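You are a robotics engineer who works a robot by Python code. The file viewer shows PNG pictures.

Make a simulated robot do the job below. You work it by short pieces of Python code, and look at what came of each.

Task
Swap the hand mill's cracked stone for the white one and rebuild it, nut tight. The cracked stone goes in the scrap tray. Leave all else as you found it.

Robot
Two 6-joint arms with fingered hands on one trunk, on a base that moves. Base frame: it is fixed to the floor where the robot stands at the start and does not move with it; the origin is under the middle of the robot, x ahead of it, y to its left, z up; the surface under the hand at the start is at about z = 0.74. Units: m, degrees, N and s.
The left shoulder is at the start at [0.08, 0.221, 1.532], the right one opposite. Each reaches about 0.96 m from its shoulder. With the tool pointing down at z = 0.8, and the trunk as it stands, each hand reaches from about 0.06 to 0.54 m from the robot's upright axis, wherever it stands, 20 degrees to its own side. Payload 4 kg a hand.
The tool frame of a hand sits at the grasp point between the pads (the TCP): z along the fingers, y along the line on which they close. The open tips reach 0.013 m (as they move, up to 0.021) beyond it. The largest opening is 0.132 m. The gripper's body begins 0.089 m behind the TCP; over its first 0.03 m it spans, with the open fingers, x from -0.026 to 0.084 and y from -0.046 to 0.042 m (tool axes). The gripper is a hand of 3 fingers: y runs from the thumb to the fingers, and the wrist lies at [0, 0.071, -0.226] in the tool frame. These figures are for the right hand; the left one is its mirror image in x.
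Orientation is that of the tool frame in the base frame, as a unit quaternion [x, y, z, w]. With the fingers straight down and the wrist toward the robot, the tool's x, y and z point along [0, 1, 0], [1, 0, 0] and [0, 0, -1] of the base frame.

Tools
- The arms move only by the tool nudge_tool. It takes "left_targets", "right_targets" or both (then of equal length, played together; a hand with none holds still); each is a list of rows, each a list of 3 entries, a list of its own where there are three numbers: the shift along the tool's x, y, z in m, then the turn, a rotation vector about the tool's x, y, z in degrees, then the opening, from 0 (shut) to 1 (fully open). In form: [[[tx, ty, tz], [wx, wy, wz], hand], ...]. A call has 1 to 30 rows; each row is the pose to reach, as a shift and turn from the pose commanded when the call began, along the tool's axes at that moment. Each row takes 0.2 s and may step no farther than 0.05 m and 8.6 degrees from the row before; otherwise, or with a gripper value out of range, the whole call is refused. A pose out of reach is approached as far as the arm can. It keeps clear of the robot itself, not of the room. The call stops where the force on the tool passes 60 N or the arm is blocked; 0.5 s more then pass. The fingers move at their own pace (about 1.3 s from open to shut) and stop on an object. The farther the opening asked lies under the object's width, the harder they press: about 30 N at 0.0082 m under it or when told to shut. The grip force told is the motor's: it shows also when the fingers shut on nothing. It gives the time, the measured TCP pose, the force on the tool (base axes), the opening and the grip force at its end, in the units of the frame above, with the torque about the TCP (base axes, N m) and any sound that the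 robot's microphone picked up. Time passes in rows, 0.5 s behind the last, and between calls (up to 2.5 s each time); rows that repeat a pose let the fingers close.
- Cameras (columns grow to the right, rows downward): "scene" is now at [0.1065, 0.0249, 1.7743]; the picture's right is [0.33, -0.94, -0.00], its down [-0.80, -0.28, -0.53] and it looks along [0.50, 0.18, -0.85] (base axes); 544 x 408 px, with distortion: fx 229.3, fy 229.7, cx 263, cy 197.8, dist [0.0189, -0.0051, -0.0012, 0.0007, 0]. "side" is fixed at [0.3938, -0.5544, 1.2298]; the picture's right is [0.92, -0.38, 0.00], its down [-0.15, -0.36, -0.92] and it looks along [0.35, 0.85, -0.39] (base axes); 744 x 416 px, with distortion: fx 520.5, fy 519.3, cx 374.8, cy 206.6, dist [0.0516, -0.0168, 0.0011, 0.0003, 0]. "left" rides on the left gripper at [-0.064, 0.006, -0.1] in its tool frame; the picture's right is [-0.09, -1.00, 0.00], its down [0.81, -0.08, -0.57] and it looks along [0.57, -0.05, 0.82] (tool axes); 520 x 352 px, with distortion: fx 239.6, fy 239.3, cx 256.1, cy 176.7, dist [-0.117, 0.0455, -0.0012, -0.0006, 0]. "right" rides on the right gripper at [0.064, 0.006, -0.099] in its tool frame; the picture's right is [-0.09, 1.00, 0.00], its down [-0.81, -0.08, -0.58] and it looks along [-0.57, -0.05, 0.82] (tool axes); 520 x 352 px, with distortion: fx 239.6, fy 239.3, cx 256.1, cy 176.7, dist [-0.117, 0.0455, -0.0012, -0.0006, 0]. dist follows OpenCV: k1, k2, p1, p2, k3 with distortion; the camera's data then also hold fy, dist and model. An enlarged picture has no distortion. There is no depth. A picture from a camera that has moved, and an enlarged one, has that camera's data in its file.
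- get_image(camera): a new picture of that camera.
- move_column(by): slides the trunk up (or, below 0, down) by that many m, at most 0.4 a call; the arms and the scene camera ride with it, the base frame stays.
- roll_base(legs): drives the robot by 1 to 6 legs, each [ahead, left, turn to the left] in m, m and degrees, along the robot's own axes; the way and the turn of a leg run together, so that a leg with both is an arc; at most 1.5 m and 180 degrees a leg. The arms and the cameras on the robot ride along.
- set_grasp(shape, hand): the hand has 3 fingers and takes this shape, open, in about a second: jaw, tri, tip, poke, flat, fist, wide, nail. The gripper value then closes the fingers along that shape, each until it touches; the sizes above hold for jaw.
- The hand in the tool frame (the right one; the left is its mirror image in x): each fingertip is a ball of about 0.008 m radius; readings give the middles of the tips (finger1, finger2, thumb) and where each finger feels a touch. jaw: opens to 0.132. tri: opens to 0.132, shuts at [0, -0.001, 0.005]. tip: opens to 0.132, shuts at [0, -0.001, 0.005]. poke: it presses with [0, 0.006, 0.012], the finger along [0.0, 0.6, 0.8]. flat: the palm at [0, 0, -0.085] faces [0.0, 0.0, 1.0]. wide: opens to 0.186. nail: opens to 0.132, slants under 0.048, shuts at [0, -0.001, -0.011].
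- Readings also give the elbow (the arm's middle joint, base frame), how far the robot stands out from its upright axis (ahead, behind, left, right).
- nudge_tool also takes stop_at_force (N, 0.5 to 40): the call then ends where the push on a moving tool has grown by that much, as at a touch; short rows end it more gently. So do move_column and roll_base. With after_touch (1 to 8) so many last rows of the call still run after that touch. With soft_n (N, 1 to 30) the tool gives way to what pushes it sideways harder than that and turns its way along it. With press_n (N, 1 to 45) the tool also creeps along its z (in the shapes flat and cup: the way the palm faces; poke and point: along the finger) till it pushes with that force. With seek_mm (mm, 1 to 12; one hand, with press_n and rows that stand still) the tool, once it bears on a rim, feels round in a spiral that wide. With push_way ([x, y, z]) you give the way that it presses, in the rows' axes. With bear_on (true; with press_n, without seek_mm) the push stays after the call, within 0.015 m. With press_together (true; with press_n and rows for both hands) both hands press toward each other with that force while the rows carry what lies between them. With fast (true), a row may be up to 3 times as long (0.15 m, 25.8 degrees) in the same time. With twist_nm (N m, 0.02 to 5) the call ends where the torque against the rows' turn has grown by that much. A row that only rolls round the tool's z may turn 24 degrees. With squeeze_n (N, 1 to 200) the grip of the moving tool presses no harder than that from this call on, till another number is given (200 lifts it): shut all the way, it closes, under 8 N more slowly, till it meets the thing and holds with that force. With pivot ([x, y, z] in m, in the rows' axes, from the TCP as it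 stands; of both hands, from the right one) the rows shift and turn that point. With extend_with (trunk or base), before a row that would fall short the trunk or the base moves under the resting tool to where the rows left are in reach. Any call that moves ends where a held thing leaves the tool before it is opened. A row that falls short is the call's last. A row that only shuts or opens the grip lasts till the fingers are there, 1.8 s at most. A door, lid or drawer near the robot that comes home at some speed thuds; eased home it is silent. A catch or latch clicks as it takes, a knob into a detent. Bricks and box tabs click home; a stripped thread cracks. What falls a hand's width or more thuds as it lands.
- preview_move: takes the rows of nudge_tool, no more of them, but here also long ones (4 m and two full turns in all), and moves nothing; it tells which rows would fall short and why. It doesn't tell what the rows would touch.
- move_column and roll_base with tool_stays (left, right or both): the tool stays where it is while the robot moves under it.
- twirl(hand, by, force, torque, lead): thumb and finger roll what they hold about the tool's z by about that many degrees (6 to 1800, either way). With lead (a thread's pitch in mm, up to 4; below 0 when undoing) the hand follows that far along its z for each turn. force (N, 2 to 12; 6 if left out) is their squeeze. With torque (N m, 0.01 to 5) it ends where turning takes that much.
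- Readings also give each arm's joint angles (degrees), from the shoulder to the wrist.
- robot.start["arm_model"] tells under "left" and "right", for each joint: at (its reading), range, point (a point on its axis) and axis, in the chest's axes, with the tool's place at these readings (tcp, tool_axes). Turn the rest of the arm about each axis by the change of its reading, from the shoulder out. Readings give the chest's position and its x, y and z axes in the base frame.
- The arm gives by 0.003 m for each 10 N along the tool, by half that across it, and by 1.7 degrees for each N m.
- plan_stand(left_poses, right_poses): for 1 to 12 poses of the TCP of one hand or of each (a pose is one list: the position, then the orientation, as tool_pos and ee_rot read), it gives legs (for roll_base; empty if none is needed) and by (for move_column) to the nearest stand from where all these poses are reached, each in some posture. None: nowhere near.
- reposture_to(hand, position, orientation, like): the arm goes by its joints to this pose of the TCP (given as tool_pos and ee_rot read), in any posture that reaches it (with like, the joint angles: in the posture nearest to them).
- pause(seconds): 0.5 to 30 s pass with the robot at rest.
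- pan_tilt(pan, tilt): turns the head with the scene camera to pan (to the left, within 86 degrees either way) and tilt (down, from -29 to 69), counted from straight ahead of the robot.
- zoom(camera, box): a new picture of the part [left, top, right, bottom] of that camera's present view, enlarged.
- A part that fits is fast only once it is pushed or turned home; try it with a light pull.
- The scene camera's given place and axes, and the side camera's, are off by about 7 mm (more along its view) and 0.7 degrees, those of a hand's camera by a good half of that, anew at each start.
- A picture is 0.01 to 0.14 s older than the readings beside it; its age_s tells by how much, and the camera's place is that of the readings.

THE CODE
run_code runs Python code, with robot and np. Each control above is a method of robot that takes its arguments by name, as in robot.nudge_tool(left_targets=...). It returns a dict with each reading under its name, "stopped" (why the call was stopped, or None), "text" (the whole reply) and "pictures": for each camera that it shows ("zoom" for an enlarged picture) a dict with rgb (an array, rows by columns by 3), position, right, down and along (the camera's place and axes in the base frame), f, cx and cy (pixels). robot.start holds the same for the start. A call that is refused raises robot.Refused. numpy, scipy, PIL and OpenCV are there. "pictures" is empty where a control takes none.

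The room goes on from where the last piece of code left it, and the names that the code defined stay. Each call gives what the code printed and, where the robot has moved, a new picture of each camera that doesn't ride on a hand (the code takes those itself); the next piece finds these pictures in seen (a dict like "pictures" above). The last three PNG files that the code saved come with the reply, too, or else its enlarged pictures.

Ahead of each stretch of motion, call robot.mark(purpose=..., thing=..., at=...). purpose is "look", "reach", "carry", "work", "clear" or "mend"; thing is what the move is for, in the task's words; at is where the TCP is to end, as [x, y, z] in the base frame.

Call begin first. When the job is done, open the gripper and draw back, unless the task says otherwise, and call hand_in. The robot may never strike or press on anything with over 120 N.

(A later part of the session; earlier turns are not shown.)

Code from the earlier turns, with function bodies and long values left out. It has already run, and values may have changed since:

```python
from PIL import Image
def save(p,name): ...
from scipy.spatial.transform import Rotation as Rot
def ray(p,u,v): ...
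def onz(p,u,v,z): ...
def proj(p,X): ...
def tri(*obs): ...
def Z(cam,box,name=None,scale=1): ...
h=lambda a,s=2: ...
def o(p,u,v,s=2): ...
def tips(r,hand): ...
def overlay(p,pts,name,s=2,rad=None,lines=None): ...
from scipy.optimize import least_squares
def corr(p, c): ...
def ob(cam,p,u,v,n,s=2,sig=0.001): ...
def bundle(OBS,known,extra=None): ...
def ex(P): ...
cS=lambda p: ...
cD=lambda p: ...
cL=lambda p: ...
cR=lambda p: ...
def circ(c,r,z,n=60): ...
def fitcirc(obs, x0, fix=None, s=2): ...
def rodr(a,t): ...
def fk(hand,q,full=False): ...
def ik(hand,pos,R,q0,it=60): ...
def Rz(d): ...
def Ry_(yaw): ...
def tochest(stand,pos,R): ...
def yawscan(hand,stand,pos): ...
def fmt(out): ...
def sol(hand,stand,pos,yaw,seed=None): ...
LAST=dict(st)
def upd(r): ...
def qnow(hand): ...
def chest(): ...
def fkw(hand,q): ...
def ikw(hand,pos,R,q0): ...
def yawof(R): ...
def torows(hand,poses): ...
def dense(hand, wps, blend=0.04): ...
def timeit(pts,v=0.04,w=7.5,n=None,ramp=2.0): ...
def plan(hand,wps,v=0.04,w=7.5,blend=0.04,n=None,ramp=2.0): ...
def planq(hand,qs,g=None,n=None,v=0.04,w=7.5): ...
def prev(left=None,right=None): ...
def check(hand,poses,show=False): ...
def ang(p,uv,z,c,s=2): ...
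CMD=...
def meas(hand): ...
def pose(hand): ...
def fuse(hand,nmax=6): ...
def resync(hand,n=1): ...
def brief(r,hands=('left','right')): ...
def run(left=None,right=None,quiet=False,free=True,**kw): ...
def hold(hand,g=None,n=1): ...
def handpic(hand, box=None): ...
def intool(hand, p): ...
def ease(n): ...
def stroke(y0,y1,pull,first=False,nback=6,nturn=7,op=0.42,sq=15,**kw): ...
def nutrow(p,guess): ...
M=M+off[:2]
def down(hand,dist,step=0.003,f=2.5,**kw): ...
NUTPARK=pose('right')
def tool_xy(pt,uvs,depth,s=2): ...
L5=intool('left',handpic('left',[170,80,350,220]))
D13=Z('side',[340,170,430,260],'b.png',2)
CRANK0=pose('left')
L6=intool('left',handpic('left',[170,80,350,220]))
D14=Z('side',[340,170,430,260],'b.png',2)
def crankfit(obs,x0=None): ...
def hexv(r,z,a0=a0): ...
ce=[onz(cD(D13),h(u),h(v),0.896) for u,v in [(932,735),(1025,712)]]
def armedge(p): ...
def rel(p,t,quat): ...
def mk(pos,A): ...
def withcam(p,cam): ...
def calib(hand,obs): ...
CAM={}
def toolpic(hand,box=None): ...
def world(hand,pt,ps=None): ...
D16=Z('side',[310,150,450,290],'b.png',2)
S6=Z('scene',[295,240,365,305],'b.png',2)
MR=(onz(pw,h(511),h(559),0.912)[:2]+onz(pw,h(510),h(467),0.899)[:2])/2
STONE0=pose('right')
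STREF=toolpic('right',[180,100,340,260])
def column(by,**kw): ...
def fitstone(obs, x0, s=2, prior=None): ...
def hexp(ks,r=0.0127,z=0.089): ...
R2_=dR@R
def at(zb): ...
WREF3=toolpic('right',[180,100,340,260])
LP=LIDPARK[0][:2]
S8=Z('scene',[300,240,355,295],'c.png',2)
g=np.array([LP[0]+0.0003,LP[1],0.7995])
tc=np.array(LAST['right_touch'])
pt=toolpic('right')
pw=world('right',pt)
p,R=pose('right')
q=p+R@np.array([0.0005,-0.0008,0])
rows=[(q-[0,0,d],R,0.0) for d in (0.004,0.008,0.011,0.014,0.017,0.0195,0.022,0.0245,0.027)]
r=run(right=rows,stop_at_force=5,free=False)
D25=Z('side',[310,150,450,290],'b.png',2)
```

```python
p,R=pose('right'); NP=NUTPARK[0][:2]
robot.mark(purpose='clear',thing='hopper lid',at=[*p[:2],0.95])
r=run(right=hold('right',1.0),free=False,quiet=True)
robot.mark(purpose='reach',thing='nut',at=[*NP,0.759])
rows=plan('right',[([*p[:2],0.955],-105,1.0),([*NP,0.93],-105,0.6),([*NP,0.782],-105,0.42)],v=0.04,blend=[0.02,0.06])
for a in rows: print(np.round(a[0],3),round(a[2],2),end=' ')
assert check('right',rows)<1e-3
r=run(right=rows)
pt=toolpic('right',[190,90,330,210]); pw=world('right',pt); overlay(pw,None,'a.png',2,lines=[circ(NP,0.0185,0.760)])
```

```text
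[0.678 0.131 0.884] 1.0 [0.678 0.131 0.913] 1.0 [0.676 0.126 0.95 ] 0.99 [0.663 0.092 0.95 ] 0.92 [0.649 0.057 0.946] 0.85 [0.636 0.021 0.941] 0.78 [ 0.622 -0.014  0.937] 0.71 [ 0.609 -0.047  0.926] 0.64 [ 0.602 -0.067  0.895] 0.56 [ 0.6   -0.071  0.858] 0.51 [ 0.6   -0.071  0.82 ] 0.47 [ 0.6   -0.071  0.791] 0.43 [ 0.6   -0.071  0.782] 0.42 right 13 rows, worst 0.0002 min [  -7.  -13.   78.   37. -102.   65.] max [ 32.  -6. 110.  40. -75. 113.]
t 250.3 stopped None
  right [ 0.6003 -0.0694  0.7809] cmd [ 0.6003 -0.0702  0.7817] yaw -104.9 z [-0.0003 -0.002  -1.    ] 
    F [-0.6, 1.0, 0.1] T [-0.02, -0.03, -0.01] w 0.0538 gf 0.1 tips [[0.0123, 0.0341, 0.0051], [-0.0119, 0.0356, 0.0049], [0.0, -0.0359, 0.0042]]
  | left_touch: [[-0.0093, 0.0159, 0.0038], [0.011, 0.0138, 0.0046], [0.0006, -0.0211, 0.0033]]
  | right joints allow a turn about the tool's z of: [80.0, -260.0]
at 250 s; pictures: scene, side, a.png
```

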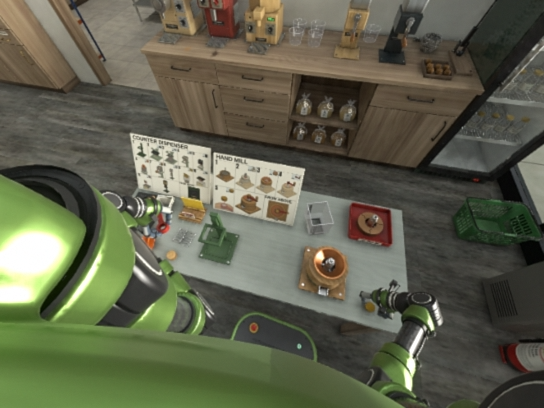

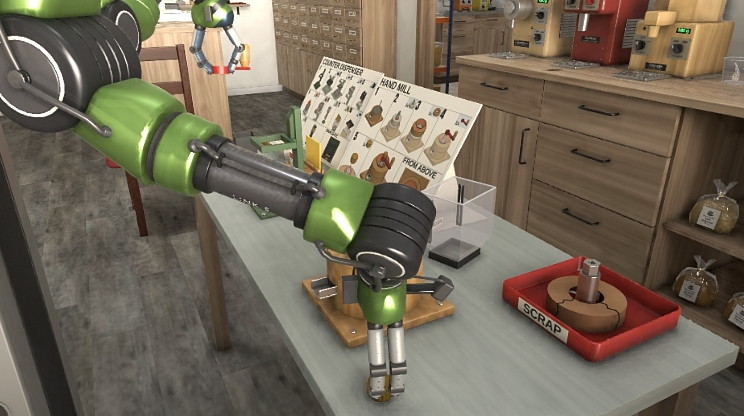

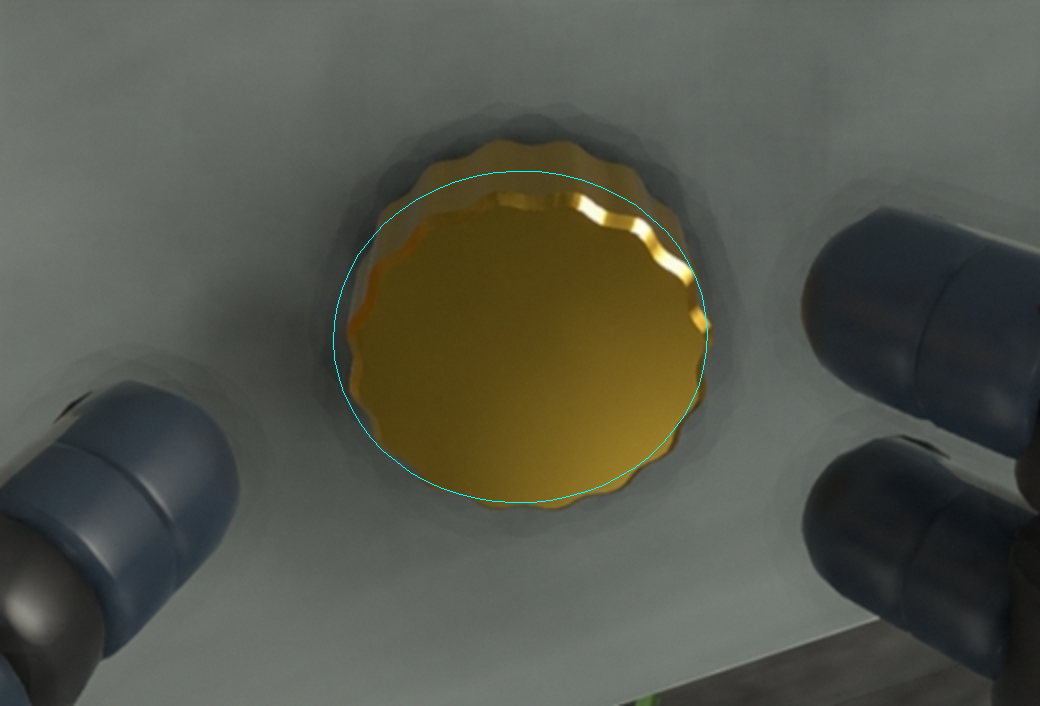

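```python
X=onz(pw,h(529),h(351),0.7608); print(X)
g=np.array([*X[:2],0.7592]); R=Ry_(-105)
r=run(right=plan('right',[(g,-105)],v=0.009)+[(g,R,0.42)]+[(g,R,0.0)]*3,squeeze_n=15,free=False)
NUT2=toolpic('right',[190,100,330,220]); overlay(NUT2,None,'a.png',2)
assert len(LAST['right_touch'])==3
robot.mark(purpose='carry',thing='nut: beside the mill',at=[0.72,-0.10,0.97])
rows=plan('right',[([*g[:2],0.83],-105),([0.72,-0.10,0.97],-105)],v=0.04,blend=0.05)
assert check('right',rows)<1e-3
r=run(right=rows)
NUT3=toolpic('right',[190,100,330,220]); overlay(NUT3,None,'b.png',2)
L10=toolpic('left',[170,80,350,220]); overlay(L10,None,'c.png',2); print(armedge(L10))
```

```text
[ 0.6003 -0.0714  0.7608]
t 253.9 stopped None
  right [ 0.6018 -0.071   0.7576] cmd [ 0.6003 -0.0714  0.7592] yaw -104.9 z [-0.0003 -0.002  -1.    ] 
    F [0.5, 0.3, -0.9] T [0.04, 0.0, 0.03] w 0.0287 gf 10.9 tips [[0.0122, 0.0205, 0.0058], [-0.0118, 0.0207, 0.0054], [0.0003, -0.0233, 0.0032]]
  | left_mean force: [0.15, 0.02, -1.05]
  | left_touch: [[-0.0089, 0.0161, 0.0041], [0.011, 0.0147, 0.0039], [0.0001, -0.0201, 0.0032]]
  | right_mean force: [0.13, 0.06, -0.13]
  | right_touch: [[0.0076, 0.0158, 0.0041], [-0.0089, 0.0159, 0.0044], [0.0007, -0.0169, 0.0033]]
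  | right joints allow a turn about the tool's z of: [80.0, -250.0]
right 9 rows, worst 0.0002 min [  27.   -8.   74.   38. -106.   64.] max [ 32.   6.  95.  41. -84.  89.]
t 256.2 stopped None
  right [ 0.7205 -0.1008  0.9693] cmd [ 0.7201 -0.1002  0.9699] yaw -104.9 z [-0.002   0.0003 -1.    ] 
    F [0.3, 0.8, -1.2] T [-0.03, 0.01, -0.03] w 0.0285 gf 15.0 tips [[0.0122, 0.0205, 0.0058], [-0.0116, 0.021, 0.0068], [0.0003, -0.0233, 0.0032]]
  | left_touch: [[-0.0093, 0.0165, 0.0043], [0.0112, 0.0138, 0.0044], [0.0007, -0.0202, 0.0033]]
  | right_touch: [[0.0087, 0.0149, 0.0039], [-0.0089, 0.0156, 0.0047], [0.0, -0.0162, 0.0028]]
  | right joints allow a turn about the tool's z of: [80.0, -10.0]
[np.int64(340), np.int64(461), np.int64(305), np.int64(423)]
at 256 s; pictures: scene, side, a.png, b.png, c.png
```

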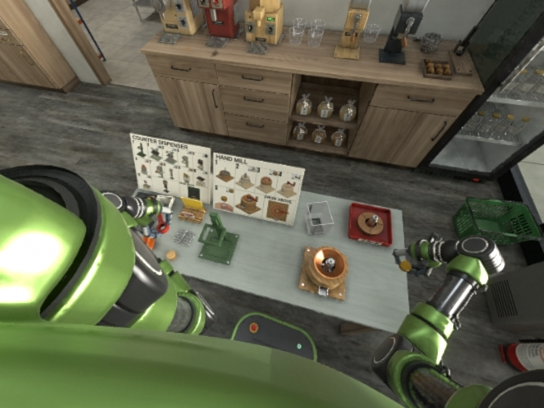

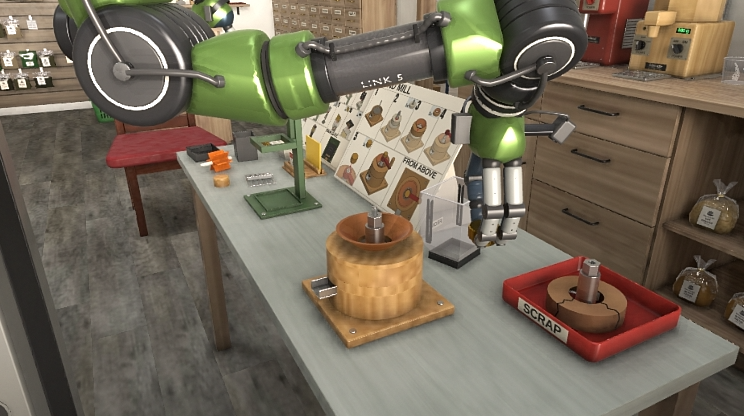

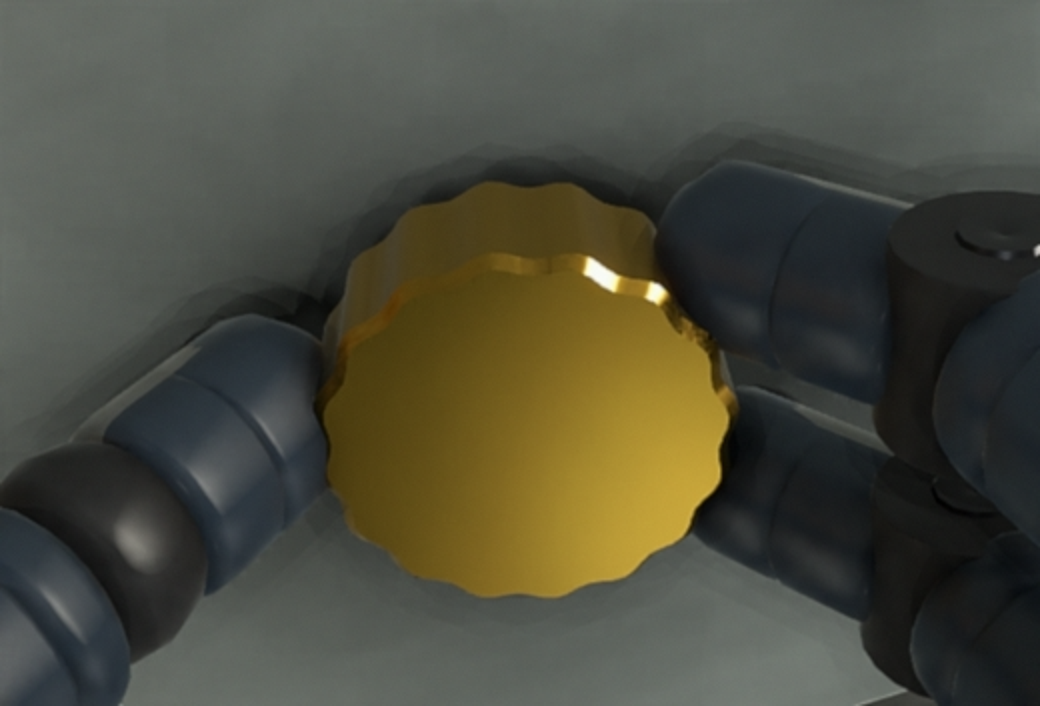

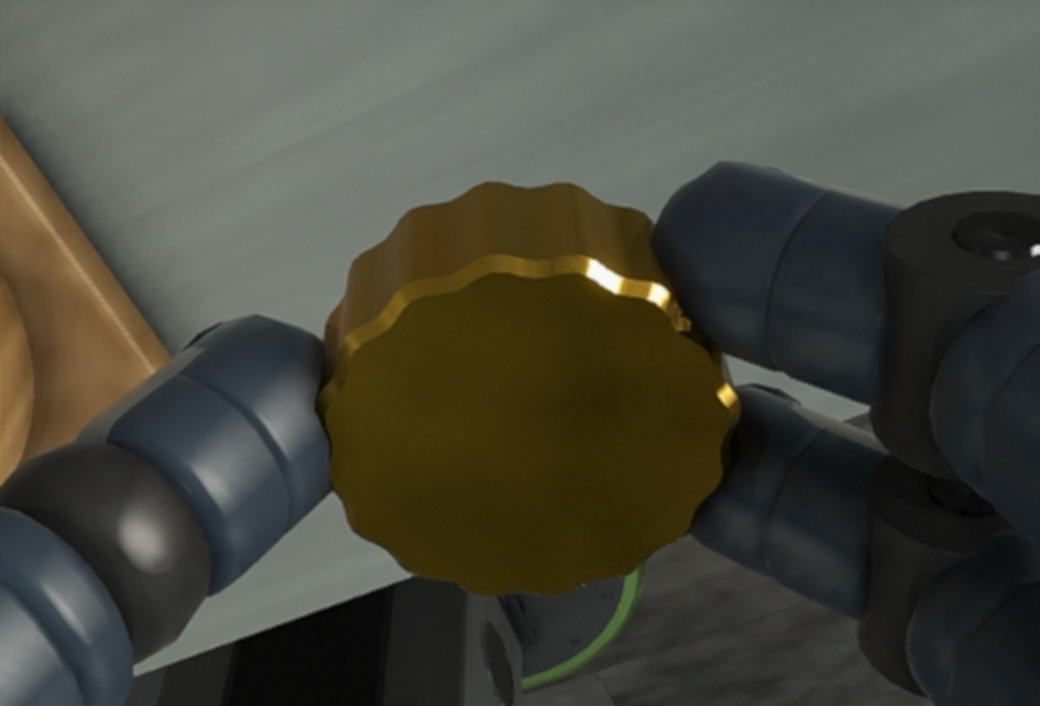

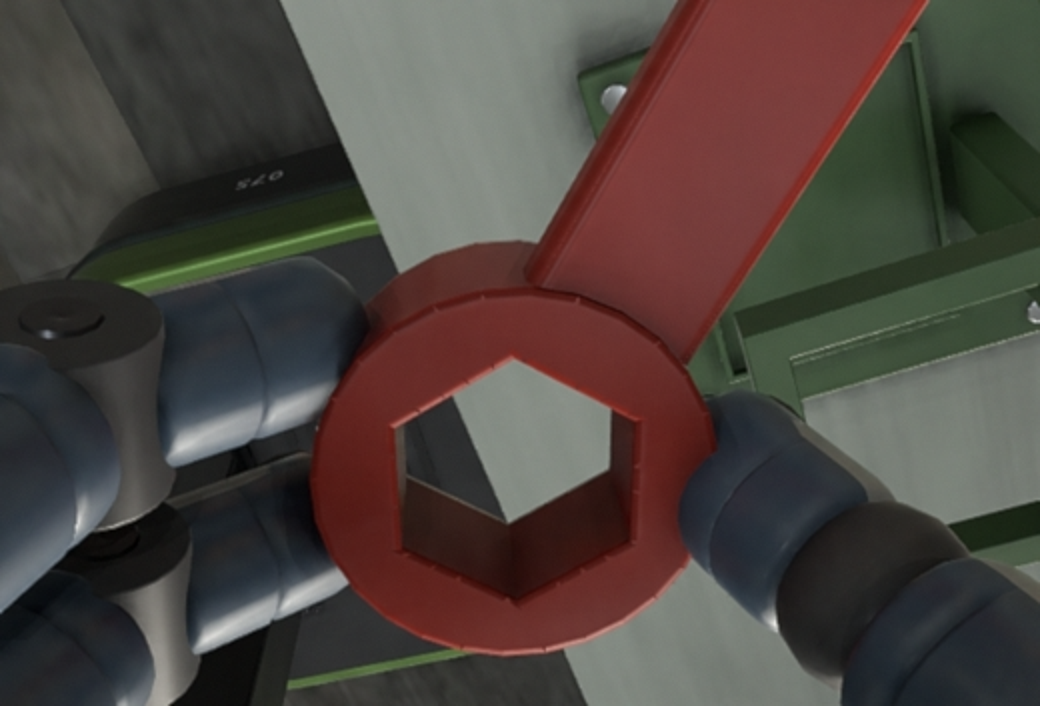

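```python
L5t=withcam(L5,CAM['left']); L6t=withcam(L6,CAM['left'])
FL=np.diag([1,-1,-1.])   # body frame z up  <-> tool frame z down
def bodyR(x): return Rot.from_rotvec([x[3],x[4],0]).as_matrix()@Rz(np.degrees(x[5]))
def resid(obs,pos,Rm,s=2):
    r=[]
    for p,kind,par,pts_ in obs:
        for k,(u,v) in enumerate(pts_):
            o_,d=ray(p,h(u,s),h(v,s)); o_=Rm.T@(o_-pos); d=Rm.T@d
            if kind=='c':
                X=o_+d*(par[1]-o_[2])/d[2]; n=np.r_[X[:2]/np.hypot(*X[:2]),0]; e=np.hypot(*X[:2])-par[0]
                m=np.cross([-n[1],n[0],0],d); m/=np.linalg.norm(m); r.append(e*abs(n@m))
            elif kind=='p': r+=list(np.cross(np.array(par[k])-o_,d))
            else:
                m=np.cross(par[1],d); m/=np.linalg.norm(m); r.append((np.array(par[0])-o_)@m)
    return np.array(r)*1000
# body frame: origin at the hub's top centre, z up, hex vertex 0 along x, arm along -y
W5=world('left',L5t,CRANK0); W6=world('left',L6t,CRANK0); W10=world('left',L10,CRANK0)
def mobs(m,p,top,ks,bot,bks,cir,er,el):
    rh,hh,Rh,yr,yl=m
    o_=[(p,'p',hexp(ks,rh,0),top),(p,'c',(Rh,0),cir),(p,'l',([yr,0,-0.002],[0,1,0]),er),(p,'l',([yl,0,-0.006],[0,1,0]),el)]
    if bot: o_.append((p,'p',hexp(bks,rh,-hh),bot))
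    return o_
A5=lambda m:mobs(m,W5,[(508,358),(628,422),(623,541),(390,543),(385,425)],[-1,-2,-3,1,0],None,None,[(302,470),(510,291),(708,455),(510,645),(360,334),(650,340),(350,592),(665,580)],[(686,368),(948,2)],[(523,281),(692,1)])
A6=lambda m:mobs(m,W6,[(505,347),(632,418),(624,538),(505,596),(389,541),(383,419)],[-1,-2,-3,2,1,0],[(400,470),(503,517),(603,466)],[1,2,3],[(302,470),(510,285),(709,450),(510,647),(358,330),(650,332),(350,594),(665,580)],[(683,364),(933,2)],[(521,276),(681,1)])
A10=lambda m:mobs(m,W10,[(512,356),(642,421),(634,540),(514,603),(400,548),(392,428)],[-1,-2,-3,2,1,0],[(406,477),(509,524),(611,470)],[1,2,3],[(312,470),(520,287),(718,450),(520,657),(370,332),(660,333),(360,602),(670,590)],[(688,362),(926,2)],[(528,272),(679,1)])
def res(y):
    m=y[:5]; x5=np.r_[y[5:8],0,0,y[8]]; x6=y[9:15]; x10=y[15:21]
    return np.r_[resid(A5(m),x5[:3],bodyR(x5)),resid(A6(m),x6[:3],bodyR(x6)),resid(A10(m),x10[:3],bodyR(x10)),(m[2]-0.020)*2000]
c0=[*CRANK0[0][:2],0.898]
so=least_squares(res,np.r_[0.0135,0.016,0.02,-0.008,0.008,c0,0.09,c0,0,0,0.09,c0,0,0,0.09],x_scale=0.01); y=so.x
print('model',y[:5],'rms',np.sqrt(np.mean(so.fun**2)))
print('seated',y[5:8],np.degrees(y[8])); print('L6',y[9:12],np.degrees(y[12:15])); print('now',y[15:18],np.degrees(y[18:21]))
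CM=y[:5]; X5=np.r_[y[5:8],0,0,y[8]]; X10=y[15:21]
```

```text
model [ 0.0133  0.0161  0.0199 -0.0087  0.008 ] rms 0.2320916184507425
seated [0.6781 0.1287 0.9013] 6.084784399618993
L6 [0.6779 0.1291 0.9   ] [6.1435 3.1506 5.2366]
now [0.6771 0.1287 0.9007] [7.3969 2.6717 6.337 ]
at 256 s; pictures: none, as the robot has not moved
```

```python
def res(y):
    m=y[:5]; r=[]
    for A_,x in((A5,y[5:11]),(A6,y[11:17]),(A10,y[17:23])): r+=list(resid(A_(m),x[:3],bodyR(x)))
    return np.r_[r,(m[2]-0.020)*2000]
so=least_squares(res,np.r_[0.0135,0.016,0.02,-0.008,0.008,c0,0,0,0.09,c0,0,0,0.09,c0,0,0,0.09],x_scale=0.01); y=so.x
print('model',y[:5],'rms',np.sqrt(np.mean(so.fun**2)))
for n,x in(('seated',y[5:11]),('L6',y[11:17]),('now',y[17:23])): print(n,x[:3],np.degrees(x[3:]))
CM=y[:5]; X5=y[5:11]; X10=y[17:23]
# side camera: rigid points from the seated picture, pose in the lifted picture
ps0=cD(D13); ps1=cD(D14)
def onplane(p,uv,X):  # point on the ray nearest to X
    o_,d=ray(p,h(uv[0]),h(uv[1])); return o_+d*((np.array(X)-o_)@d)
B0=np.r_[M,0.898]
feat={'hub':((647,417),(652,200),B0),'e1':((932,735),(934,529),ce[0]),'e2':((1025,712),(1029,505),ce[1]),'knob':((965,377),(990,163),[0.6875,0.030,0.945])}
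PB={k:onplane(ps0,v[0],v[2])-B0 for k,v in feat.items()}
def rs(x):
    Rm=Rot.from_rotvec(x[3:]).as_matrix(); r=[]
    for k,v in feat.items(): r+=list((proj(ps1,x[:3]+Rm@PB[k])[0]-[h(v[1][0]),h(v[1][1])]))
    return np.r_[r,(x[:3]-B0-[0,0,0.04])/0.0005]
so=least_squares(rs,np.r_[B0+[0,0,0.04],0,0,0],x_scale=0.01); print(so.x[:3]-B0,np.degrees(so.x[3:]),np.round(so.fun,1))
```

```text
model [ 0.0133  0.0164  0.02   -0.0089  0.0081] rms 0.18749992467200507
seated [0.6774 0.1297 0.8994] [4.2849 1.9854 4.9857]
L6 [0.6777 0.1293 0.8996] [6.5336 3.3847 5.239 ]
now [0.6769 0.1289 0.9003] [7.7708 2.912  6.3438]
[ 0.0007 -0.0004  0.0398] [ 2.6235  2.4808 -0.3519] [-1.  -0.4  0.3 -1.6  0.3  1.7 -0.6  0.1  1.4 -0.7 -0.4]
at 256 s; pictures: none, as the robot has not moved
```

```python
pC,RC=CRANK0
hub_t=RC.T@(np.r_[pC[:2],0.898]+(X10[:3]-X5[:3])-pC)     # hub top centre in the tool frame, relative to the seated one
RCn=Rz(-1.5)@Rot.from_rotvec(np.radians([-3.8,-1.7,0])).as_matrix()@RC
def cat(ztop,xy=pC[:2],R=RCn): return np.r_[xy,ztop]-R@hub_t
robot.mark(purpose='carry',thing='crank: back onto the hex',at=cat(0.898).tolist())
rows=plan('left',[([0.60,0.45,1.05],112),([0.674,0.17,0.975],Rz(16)@RCn),(cat(0.950),RCn),(cat(0.920),RCn)],v=0.04,w=7,blend=[0.12,0.025,0.012],ramp=3)
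assert check('left',rows,True)<1e-3; prev(left=rows)
```

```text
[0.542 0.724 1.05 ] 159 0 [  62.   -5.  123.   42. -107.  113.] 0.0001
[0.546 0.704 1.05 ] 156 0 [  60.   -7.  124.   42. -107.  112.] 0.0
[0.553 0.672 1.05 ] 150 0 [  56.  -10.  127.   42. -108.  111.] 0.0
[0.561 0.634 1.05 ] 144 0 [  50.  -12.  129.   42. -108.  111.] 0.0
[0.569 0.596 1.05 ] 137 0 [  43.  -15.  131.   42. -108.  110.] 0.0
[0.577 0.557 1.05 ] 130 0 [  36.  -16.  132.   42. -107.  111.] 0.0
[0.586 0.519 1.049] 124 0 [  27.  -17.  133.   42. -106.  111.] 0.0
[0.594 0.483 1.046] 117 0 [  19.  -17.  132.   41. -105.  112.] 0.0
[0.602 0.448 1.043] 110 0 [  12.  -16.  131.   41. -104.  112.] 0.0
[0.61  0.416 1.038] 103 1 [   5.  -15.  129.   41. -103.  111.] 0.0
[0.617 0.385 1.032] 96 1 [  -1.  -13.  126.   41. -103.  110.] 0.0
[0.625 0.356 1.025] 89 2 [  -7.  -11.  123.   42. -102.  108.] 0.0
[0.632 0.327 1.017] 82 2 [ -11.   -8.  119.   42. -102.  106.] 0.0
[0.64  0.299 1.01 ] 76 2 [ -16.   -5.  115.   42. -103.  103.] 0.0
[0.647 0.27  1.002] 69 3 [ -19.   -2.  111.   42. -103.   99.] 0.0
[0.655 0.242 0.994] 62 3 [ -23.    1.  106.   42. -104.   95.] 0.0
[0.663 0.214 0.987] 55 4 [ -26.    5.  100.   42. -104.   91.] 0.0
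[0.67  0.185 0.979] 48 4 [ -29.    9.   94.   42. -105.   86.] 0.0
[0.675 0.163 0.969] 41 4 [ -32.   12.   88.   41. -106.   81.] 0.0
[0.677 0.146 0.957] 34 4 [ -33.   15.   81.   40. -107.   75.] 0.0
[0.678 0.133 0.942] 29 4 [ -35.   18.   75.   39. -107.   69.] 0.0
[0.678 0.132 0.923] 28 4 [ -35.   18.   71.   39. -104.   66.] 0.0
[0.678 0.132 0.916] 28 4 [ -35.   19.   70.   38. -103.   66.] 0.0001
left 23 rows, worst 0.0001 min [ -35.  -17.   70.   38. -108.   66.] max [  62.   19.  133.   42. -102.  113.]
every row is in reach
left fingertips at the last pose, as now bent (base frame): [[0.702, 0.131, 0.912], [0.69, 0.151, 0.91], [0.656, 0.119, 0.912]]
at 256 s; pictures: scene, side
```

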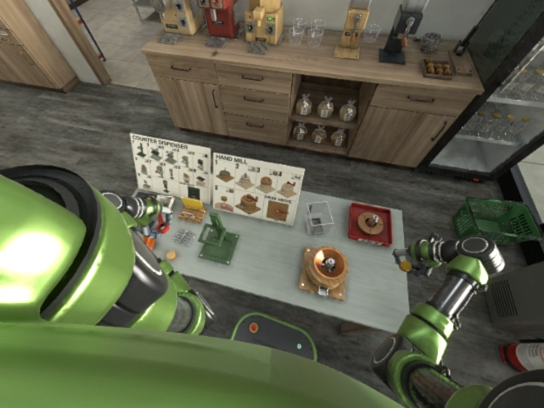

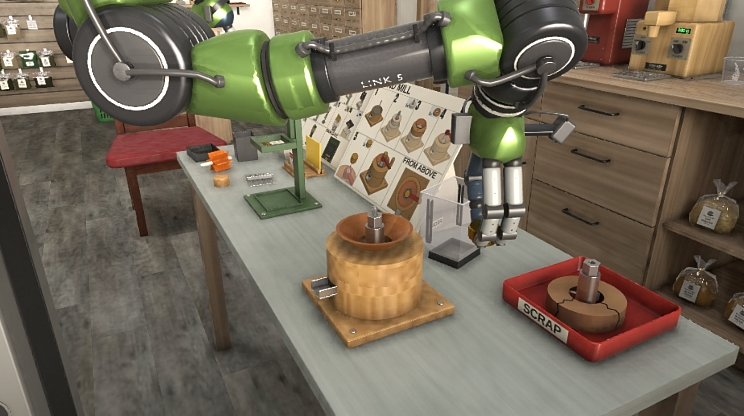

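```python
r=run(left=rows)
L11=toolpic('left',[170,80,350,220]); overlay(L11,None,'a.png',2)
D26=Z('side',[340,170,430,260])
ps=cD(D26); overlay(ps,None,'b.png',2)
pred={k:(proj(ps,B0+[0,0,0.022]+PB[k])[0]+0.5)*2-0.5 for k in PB}; print(pred)
```

```text
t 261.3 stopped None
  left [0.6769 0.1318 0.9142] cmd [0.6781 0.132  0.9158] yaw 28.5 z [ 0.029  -0.0568 -0.998 ] 
    F [-0.1, 0.4, -1.6] T [0.09, 0.02, 0.01] w 0.0318 gf 30.3 tips [[-0.0126, 0.02, 0.0038], [0.0115, 0.0187, 0.0038], [-0.0005, -0.0258, 0.0031]]
  | left_touch: [[-0.0093, 0.0163, 0.0037], [0.0118, 0.0139, 0.0046], [0.0008, -0.0199, 0.0034]]
  | right_touch: [[0.0093, 0.0146, 0.0047], [-0.0097, 0.0165, 0.0042], [-0.0001, -0.0168, 0.0029]]
  | left joints allow a turn about the tool's z of: [30.0, -100.0]
{'hub': array([646.0939, 297.6433]), 'e1': array([934.4562, 602.3029]), 'e2': array([1028.5631,  580.2416]), 'knob': array([967.854 , 240.2349])}
at 261 s; pictures: scene, side, a.png, b.png
```

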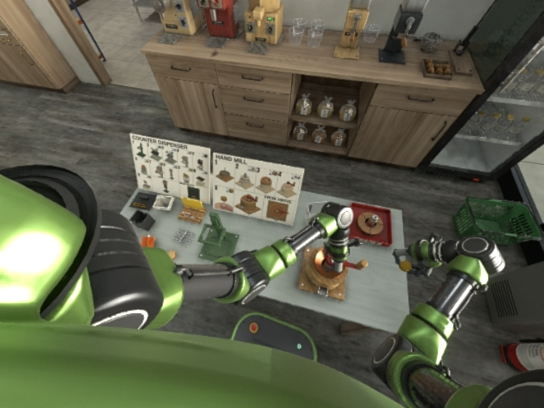

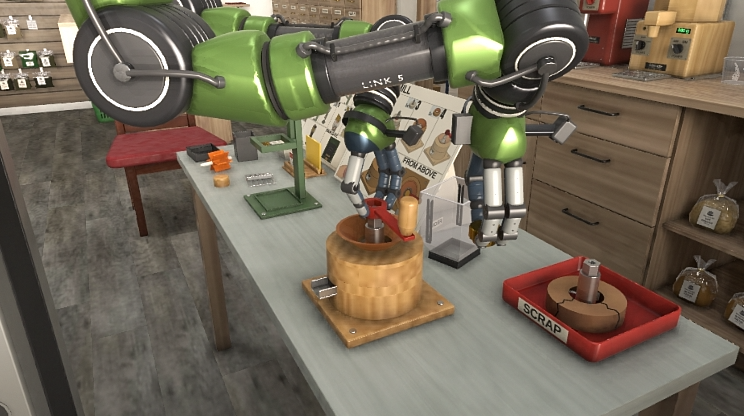

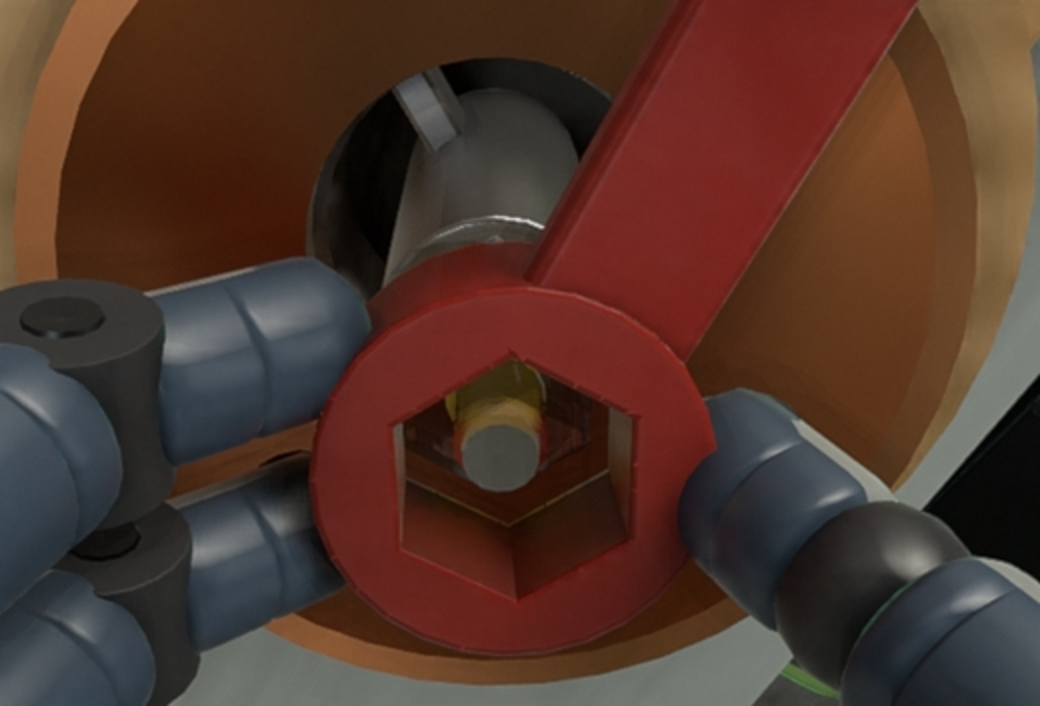

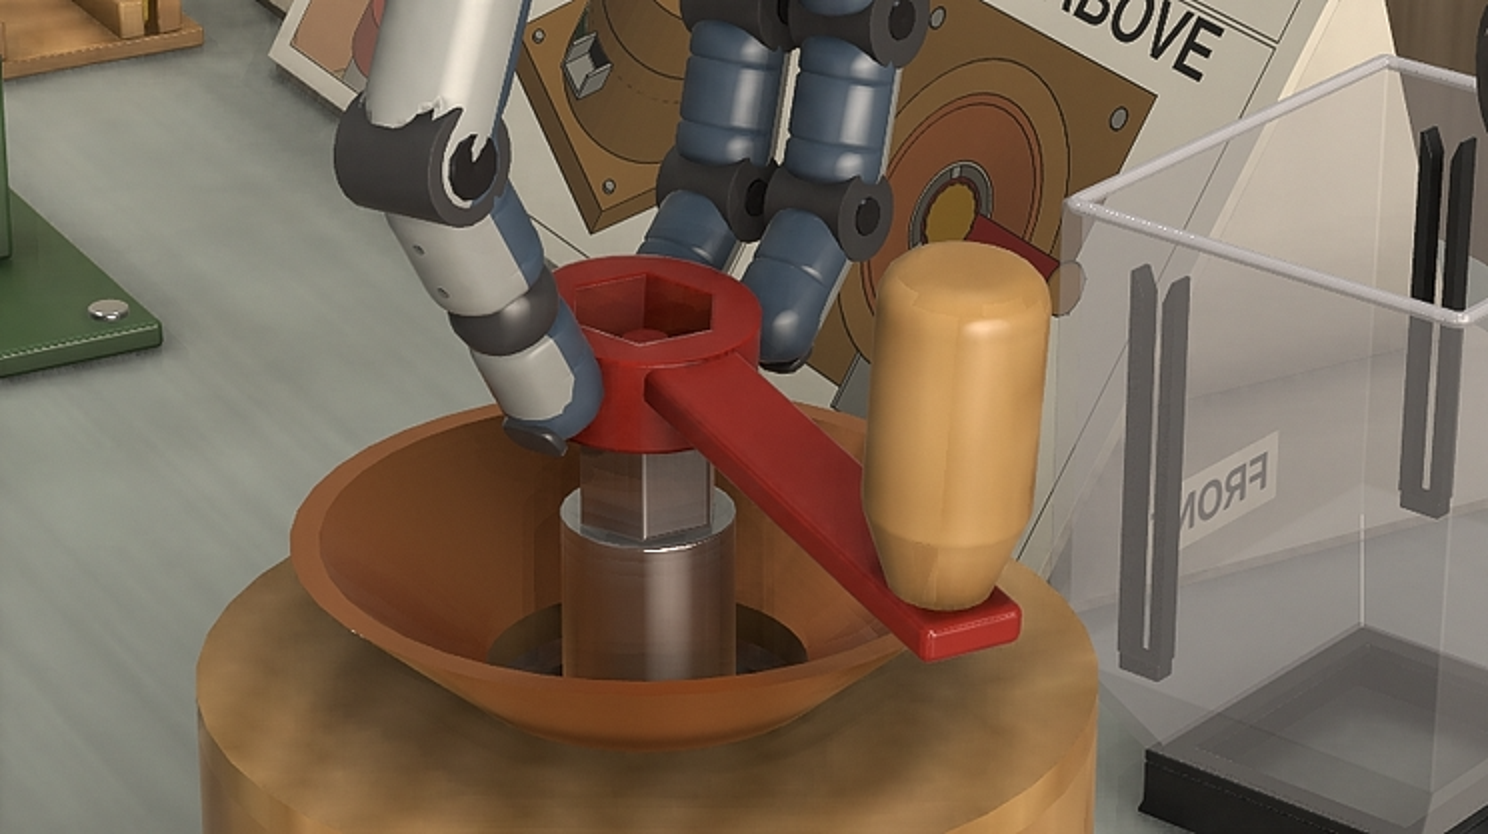

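```python
def hexang(p,uvs,z,s=2):
    X=np.array([onz(p,h(u,s),h(v,s),z)[:2] for u,v in uvs]); e=np.diff(X,axis=0); a=np.degrees(np.arctan2(e[:,1],e[:,0]))
    return np.round((a+30)%60-30,1)
print('new, scene',hexang(cS(S8),[(603,266),(644,301),(638,345),(588,357),(549,322),(560,277),(603,266)],0.899))
print('old, scene',hexang(cS(S6),[(561,228),(597,256),(591,291),(550,299),(520,274),(527,238),(561,228)],0.899))
print('new, right',hexang(world('right',WREF3,(np.array([0.6773,0.1306,0.8722]),R2_)),[(446,523),(407,432),(503,357),(635,387),(654,481)],0.899))
print('old, right',hexang(world('right',STREF,STONE0),[(452,520),(397,435),(469,353),(608,361),(652,456)],0.899))
pt=toolpic('left',[225,125,295,190]); pt['rgb']=np.clip((pt['rgb']/255.)**0.6*255,0,255).astype(np.uint8); overlay(pt,None,'a.png',2)
feat2={'hub':(642,309),'e1':(926,630),'e2':(1020,606),'knob':(965,271)}
def rs(x):
    Rm=Rot.from_rotvec(x[3:]).as_matrix(); r=[]
    for k,v in feat2.items(): r+=list((proj(ps,x[:3]+Rm@PB[k])[0]-[h(v[0]),h(v[1])]))
    return np.r_[r,(x[:3]-B0-[0,0,0.021])/0.002]
so=least_squares(rs,np.r_[B0+[0,0,0.02],0,0,0],x_scale=0.01); print(so.x[:3]-B0,np.degrees(so.x[3:]),np.round(so.fun,1))
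```

```text
new, scene [ 4.   2.9  2.4  2.9 -1.8  3.4]
old, scene [7.1 1.1 0.1 5.4 0.6 5.3]
new, right [5.2 3.6 3.2 3.2]
old, right [3.6 4.  6.1 3.4]
[-0.0004  0.0008  0.0198] [ 1.2229  0.2637 -0.1836] [ 0.  -0.2  0.1 -0.   0.1  1.1 -0.2 -0.9 -0.2  0.4 -0.6]
at 261 s; pictures: a.png
```

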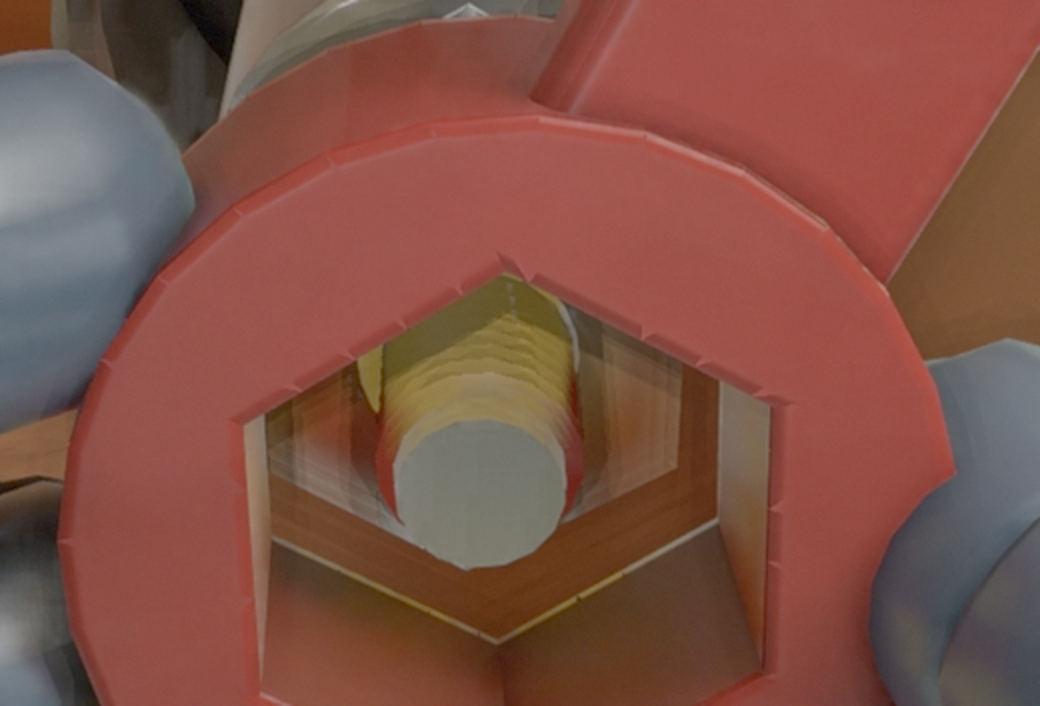

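```python
pw=world('left',pt); pw2=world('left',L11); tz=pose('left')[0][2]; print(tz)
def bp(p,uvs,z): return np.array([onz(p,h(u),h(v),z)[:2] for u,v in uvs])
for dz in (0,-0.001,-0.002,0.001):
    top=bp(pw2,[(512,354),(640,417),(632,538),(517,602),(400,547),(391,426)],0.9178+dz)
    bot=bp(pw,[(272,537),(497,641),(719,521)],0.9018+dz)
    hx_=bp(pw,[(267,467),(678,467)],0.899+dz)
    sp=bp(pw,[(480,494)],0.912+dz)[0]
    n=np.array([-np.sin(np.radians(34)),np.cos(np.radians(34))])
    cb=(bot[0]+bot[2])/2-n*0.0133/2; ch=hx_.mean(0)-n*0.0127/2
    print(dz,'top c',top.mean(0),'R',np.linalg.norm(top-top.mean(0),axis=1).mean().round(4),'bot c',cb,'w',np.linalg.norm(bot[0]-bot[2]).round(4),'hex c',ch,'w',np.linalg.norm(hx_[0]-hx_[1]).round(4),'spindle',sp)
# the seated reference
top=bp(W5,[(508,358),(628,422),(623,541),(390,543),(385,425)],0.898); print('seated hole',(top[1]+top[2]+top[3]+top[4])/4,'spindle',bp(W5,[(503,579)],0.912))
D27=Z('side',[360,195,395,230]); overlay(D27,None,'a.png',2)
```

```text
0.9158035732888969
0 top c [0.6759 0.1313] R 0.014 bot c [0.6754 0.1328] w 0.0234 hex c [0.6774 0.1319] w 0.0217 spindle [0.6769 0.1323]
-0.001 top c [0.6756 0.1318] R 0.0142 bot c [0.6751 0.1332] w 0.0236 hex c [0.6771 0.1323] w 0.0219 spindle [0.6766 0.1328]
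-0.002 top c [0.6752 0.1322] R 0.0143 bot c [0.6748 0.1337] w 0.0238 hex c [0.6768 0.1328] w 0.022 spindle [0.6762 0.1332]
0.001 top c [0.6763 0.1308] R 0.0139 bot c [0.6758 0.1323] w 0.0232 hex c [0.6777 0.1314] w 0.0215 spindle [0.6772 0.1319]
seated hole [0.6767 0.1306] spindle [[0.6768 0.1312]]
at 261 s; pictures: a.png
```

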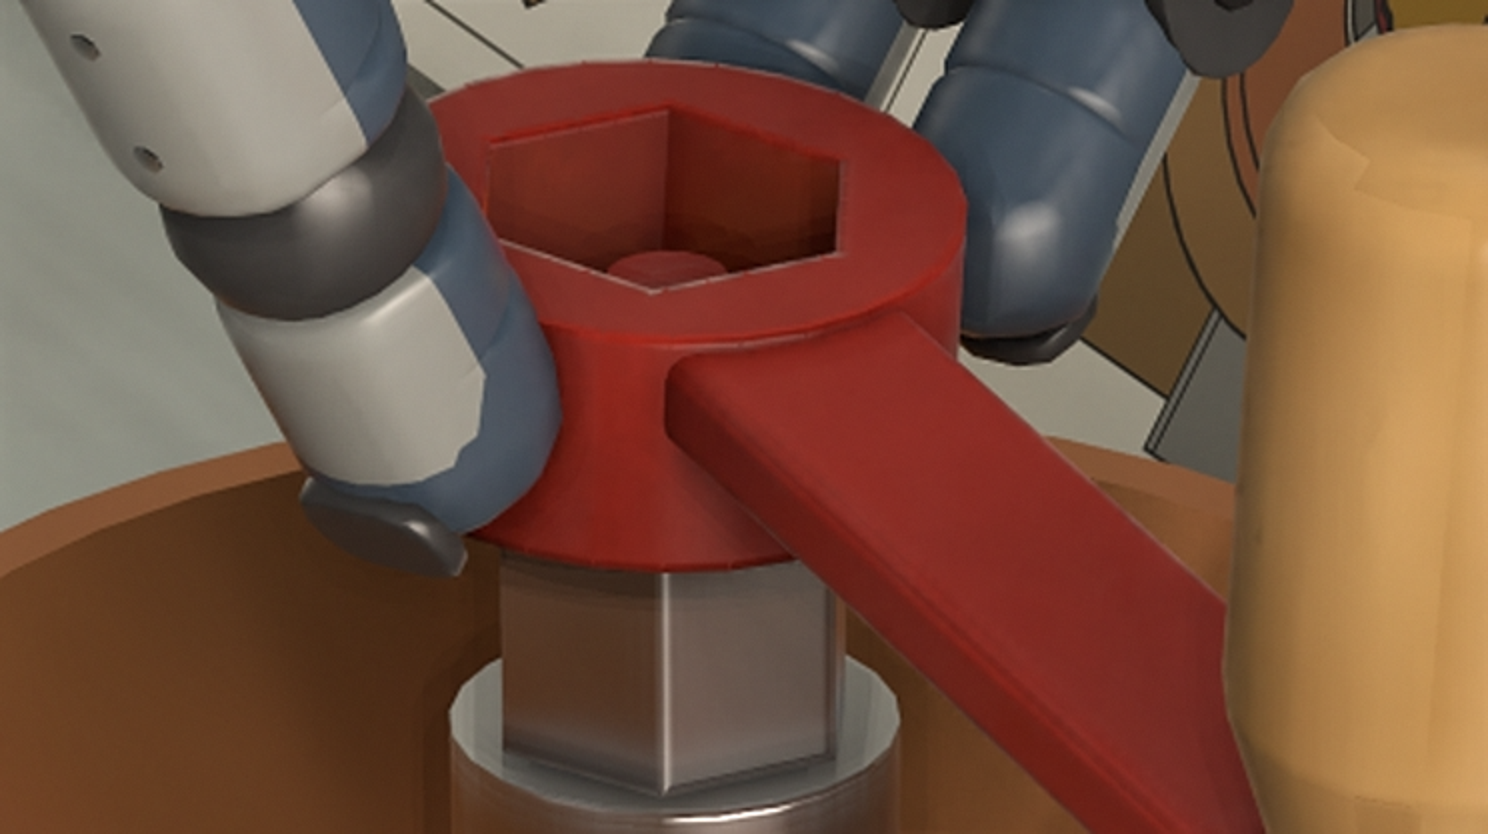

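```python
p,R=pose('left'); Rn=Rot.from_rotvec(np.radians([-1.0,-0.2,0])).as_matrix()@R; q=p+[0.00115,0.00035,0]
rows=[(q-[0,0,d],Rn,0.0) for d in (0.0005,0.002,0.004,0.006,0.009,0.012,0.015,0.018,0.020,0.022,0.024,0.026)]
r=run(left=rows,stop_at_force=4,free=False)
if r['stopped']: CMD['left']=[np.r_[q[:2],meas('left')[0][2]],Rn,3]
L12=toolpic('left',[170,80,350,220]); overlay(L12,None,'a.png',2)
D28=Z('side',[340,170,430,260],'b.png',2)
```

```text
t 264.2 stopped stopped in row 12 (left hand): the force on the tool changed by as much as was asked; the commanded pose now lies on the row's line, as far along as the tool got
  left [0.6795 0.1309 0.8943] cmd [0.6795 0.1309 0.8943] yaw 28.5 z [ 0.0291 -0.08   -0.9964] 
    F [0.4, 0.4, 0.9] T [0.03, -0.02, -0.03] w 0.0318 gf 29.9 tips [[-0.0126, 0.02, 0.0038], [0.0115, 0.0187, 0.0038], [-0.0005, -0.0258, 0.0031]]
  | left_touch: [[-0.0081, 0.0176, 0.0041], [0.0113, 0.0146, 0.0056], [0.001, -0.0193, 0.004]]
  | right_touch: [[0.0077, 0.0162, 0.0037], [-0.0087, 0.015, 0.0044], [0.0003, -0.0168, 0.0032]]
  | left joints allow a turn about the tool's z of: [50.0, -100.0]
  | stopped in row 12 (left hand): the force on the tool changed by as much as was asked; the commanded pose now lies on the row's line, as far along as the tool got
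at 264 s; pictures: scene, side, a.png, b.png
```

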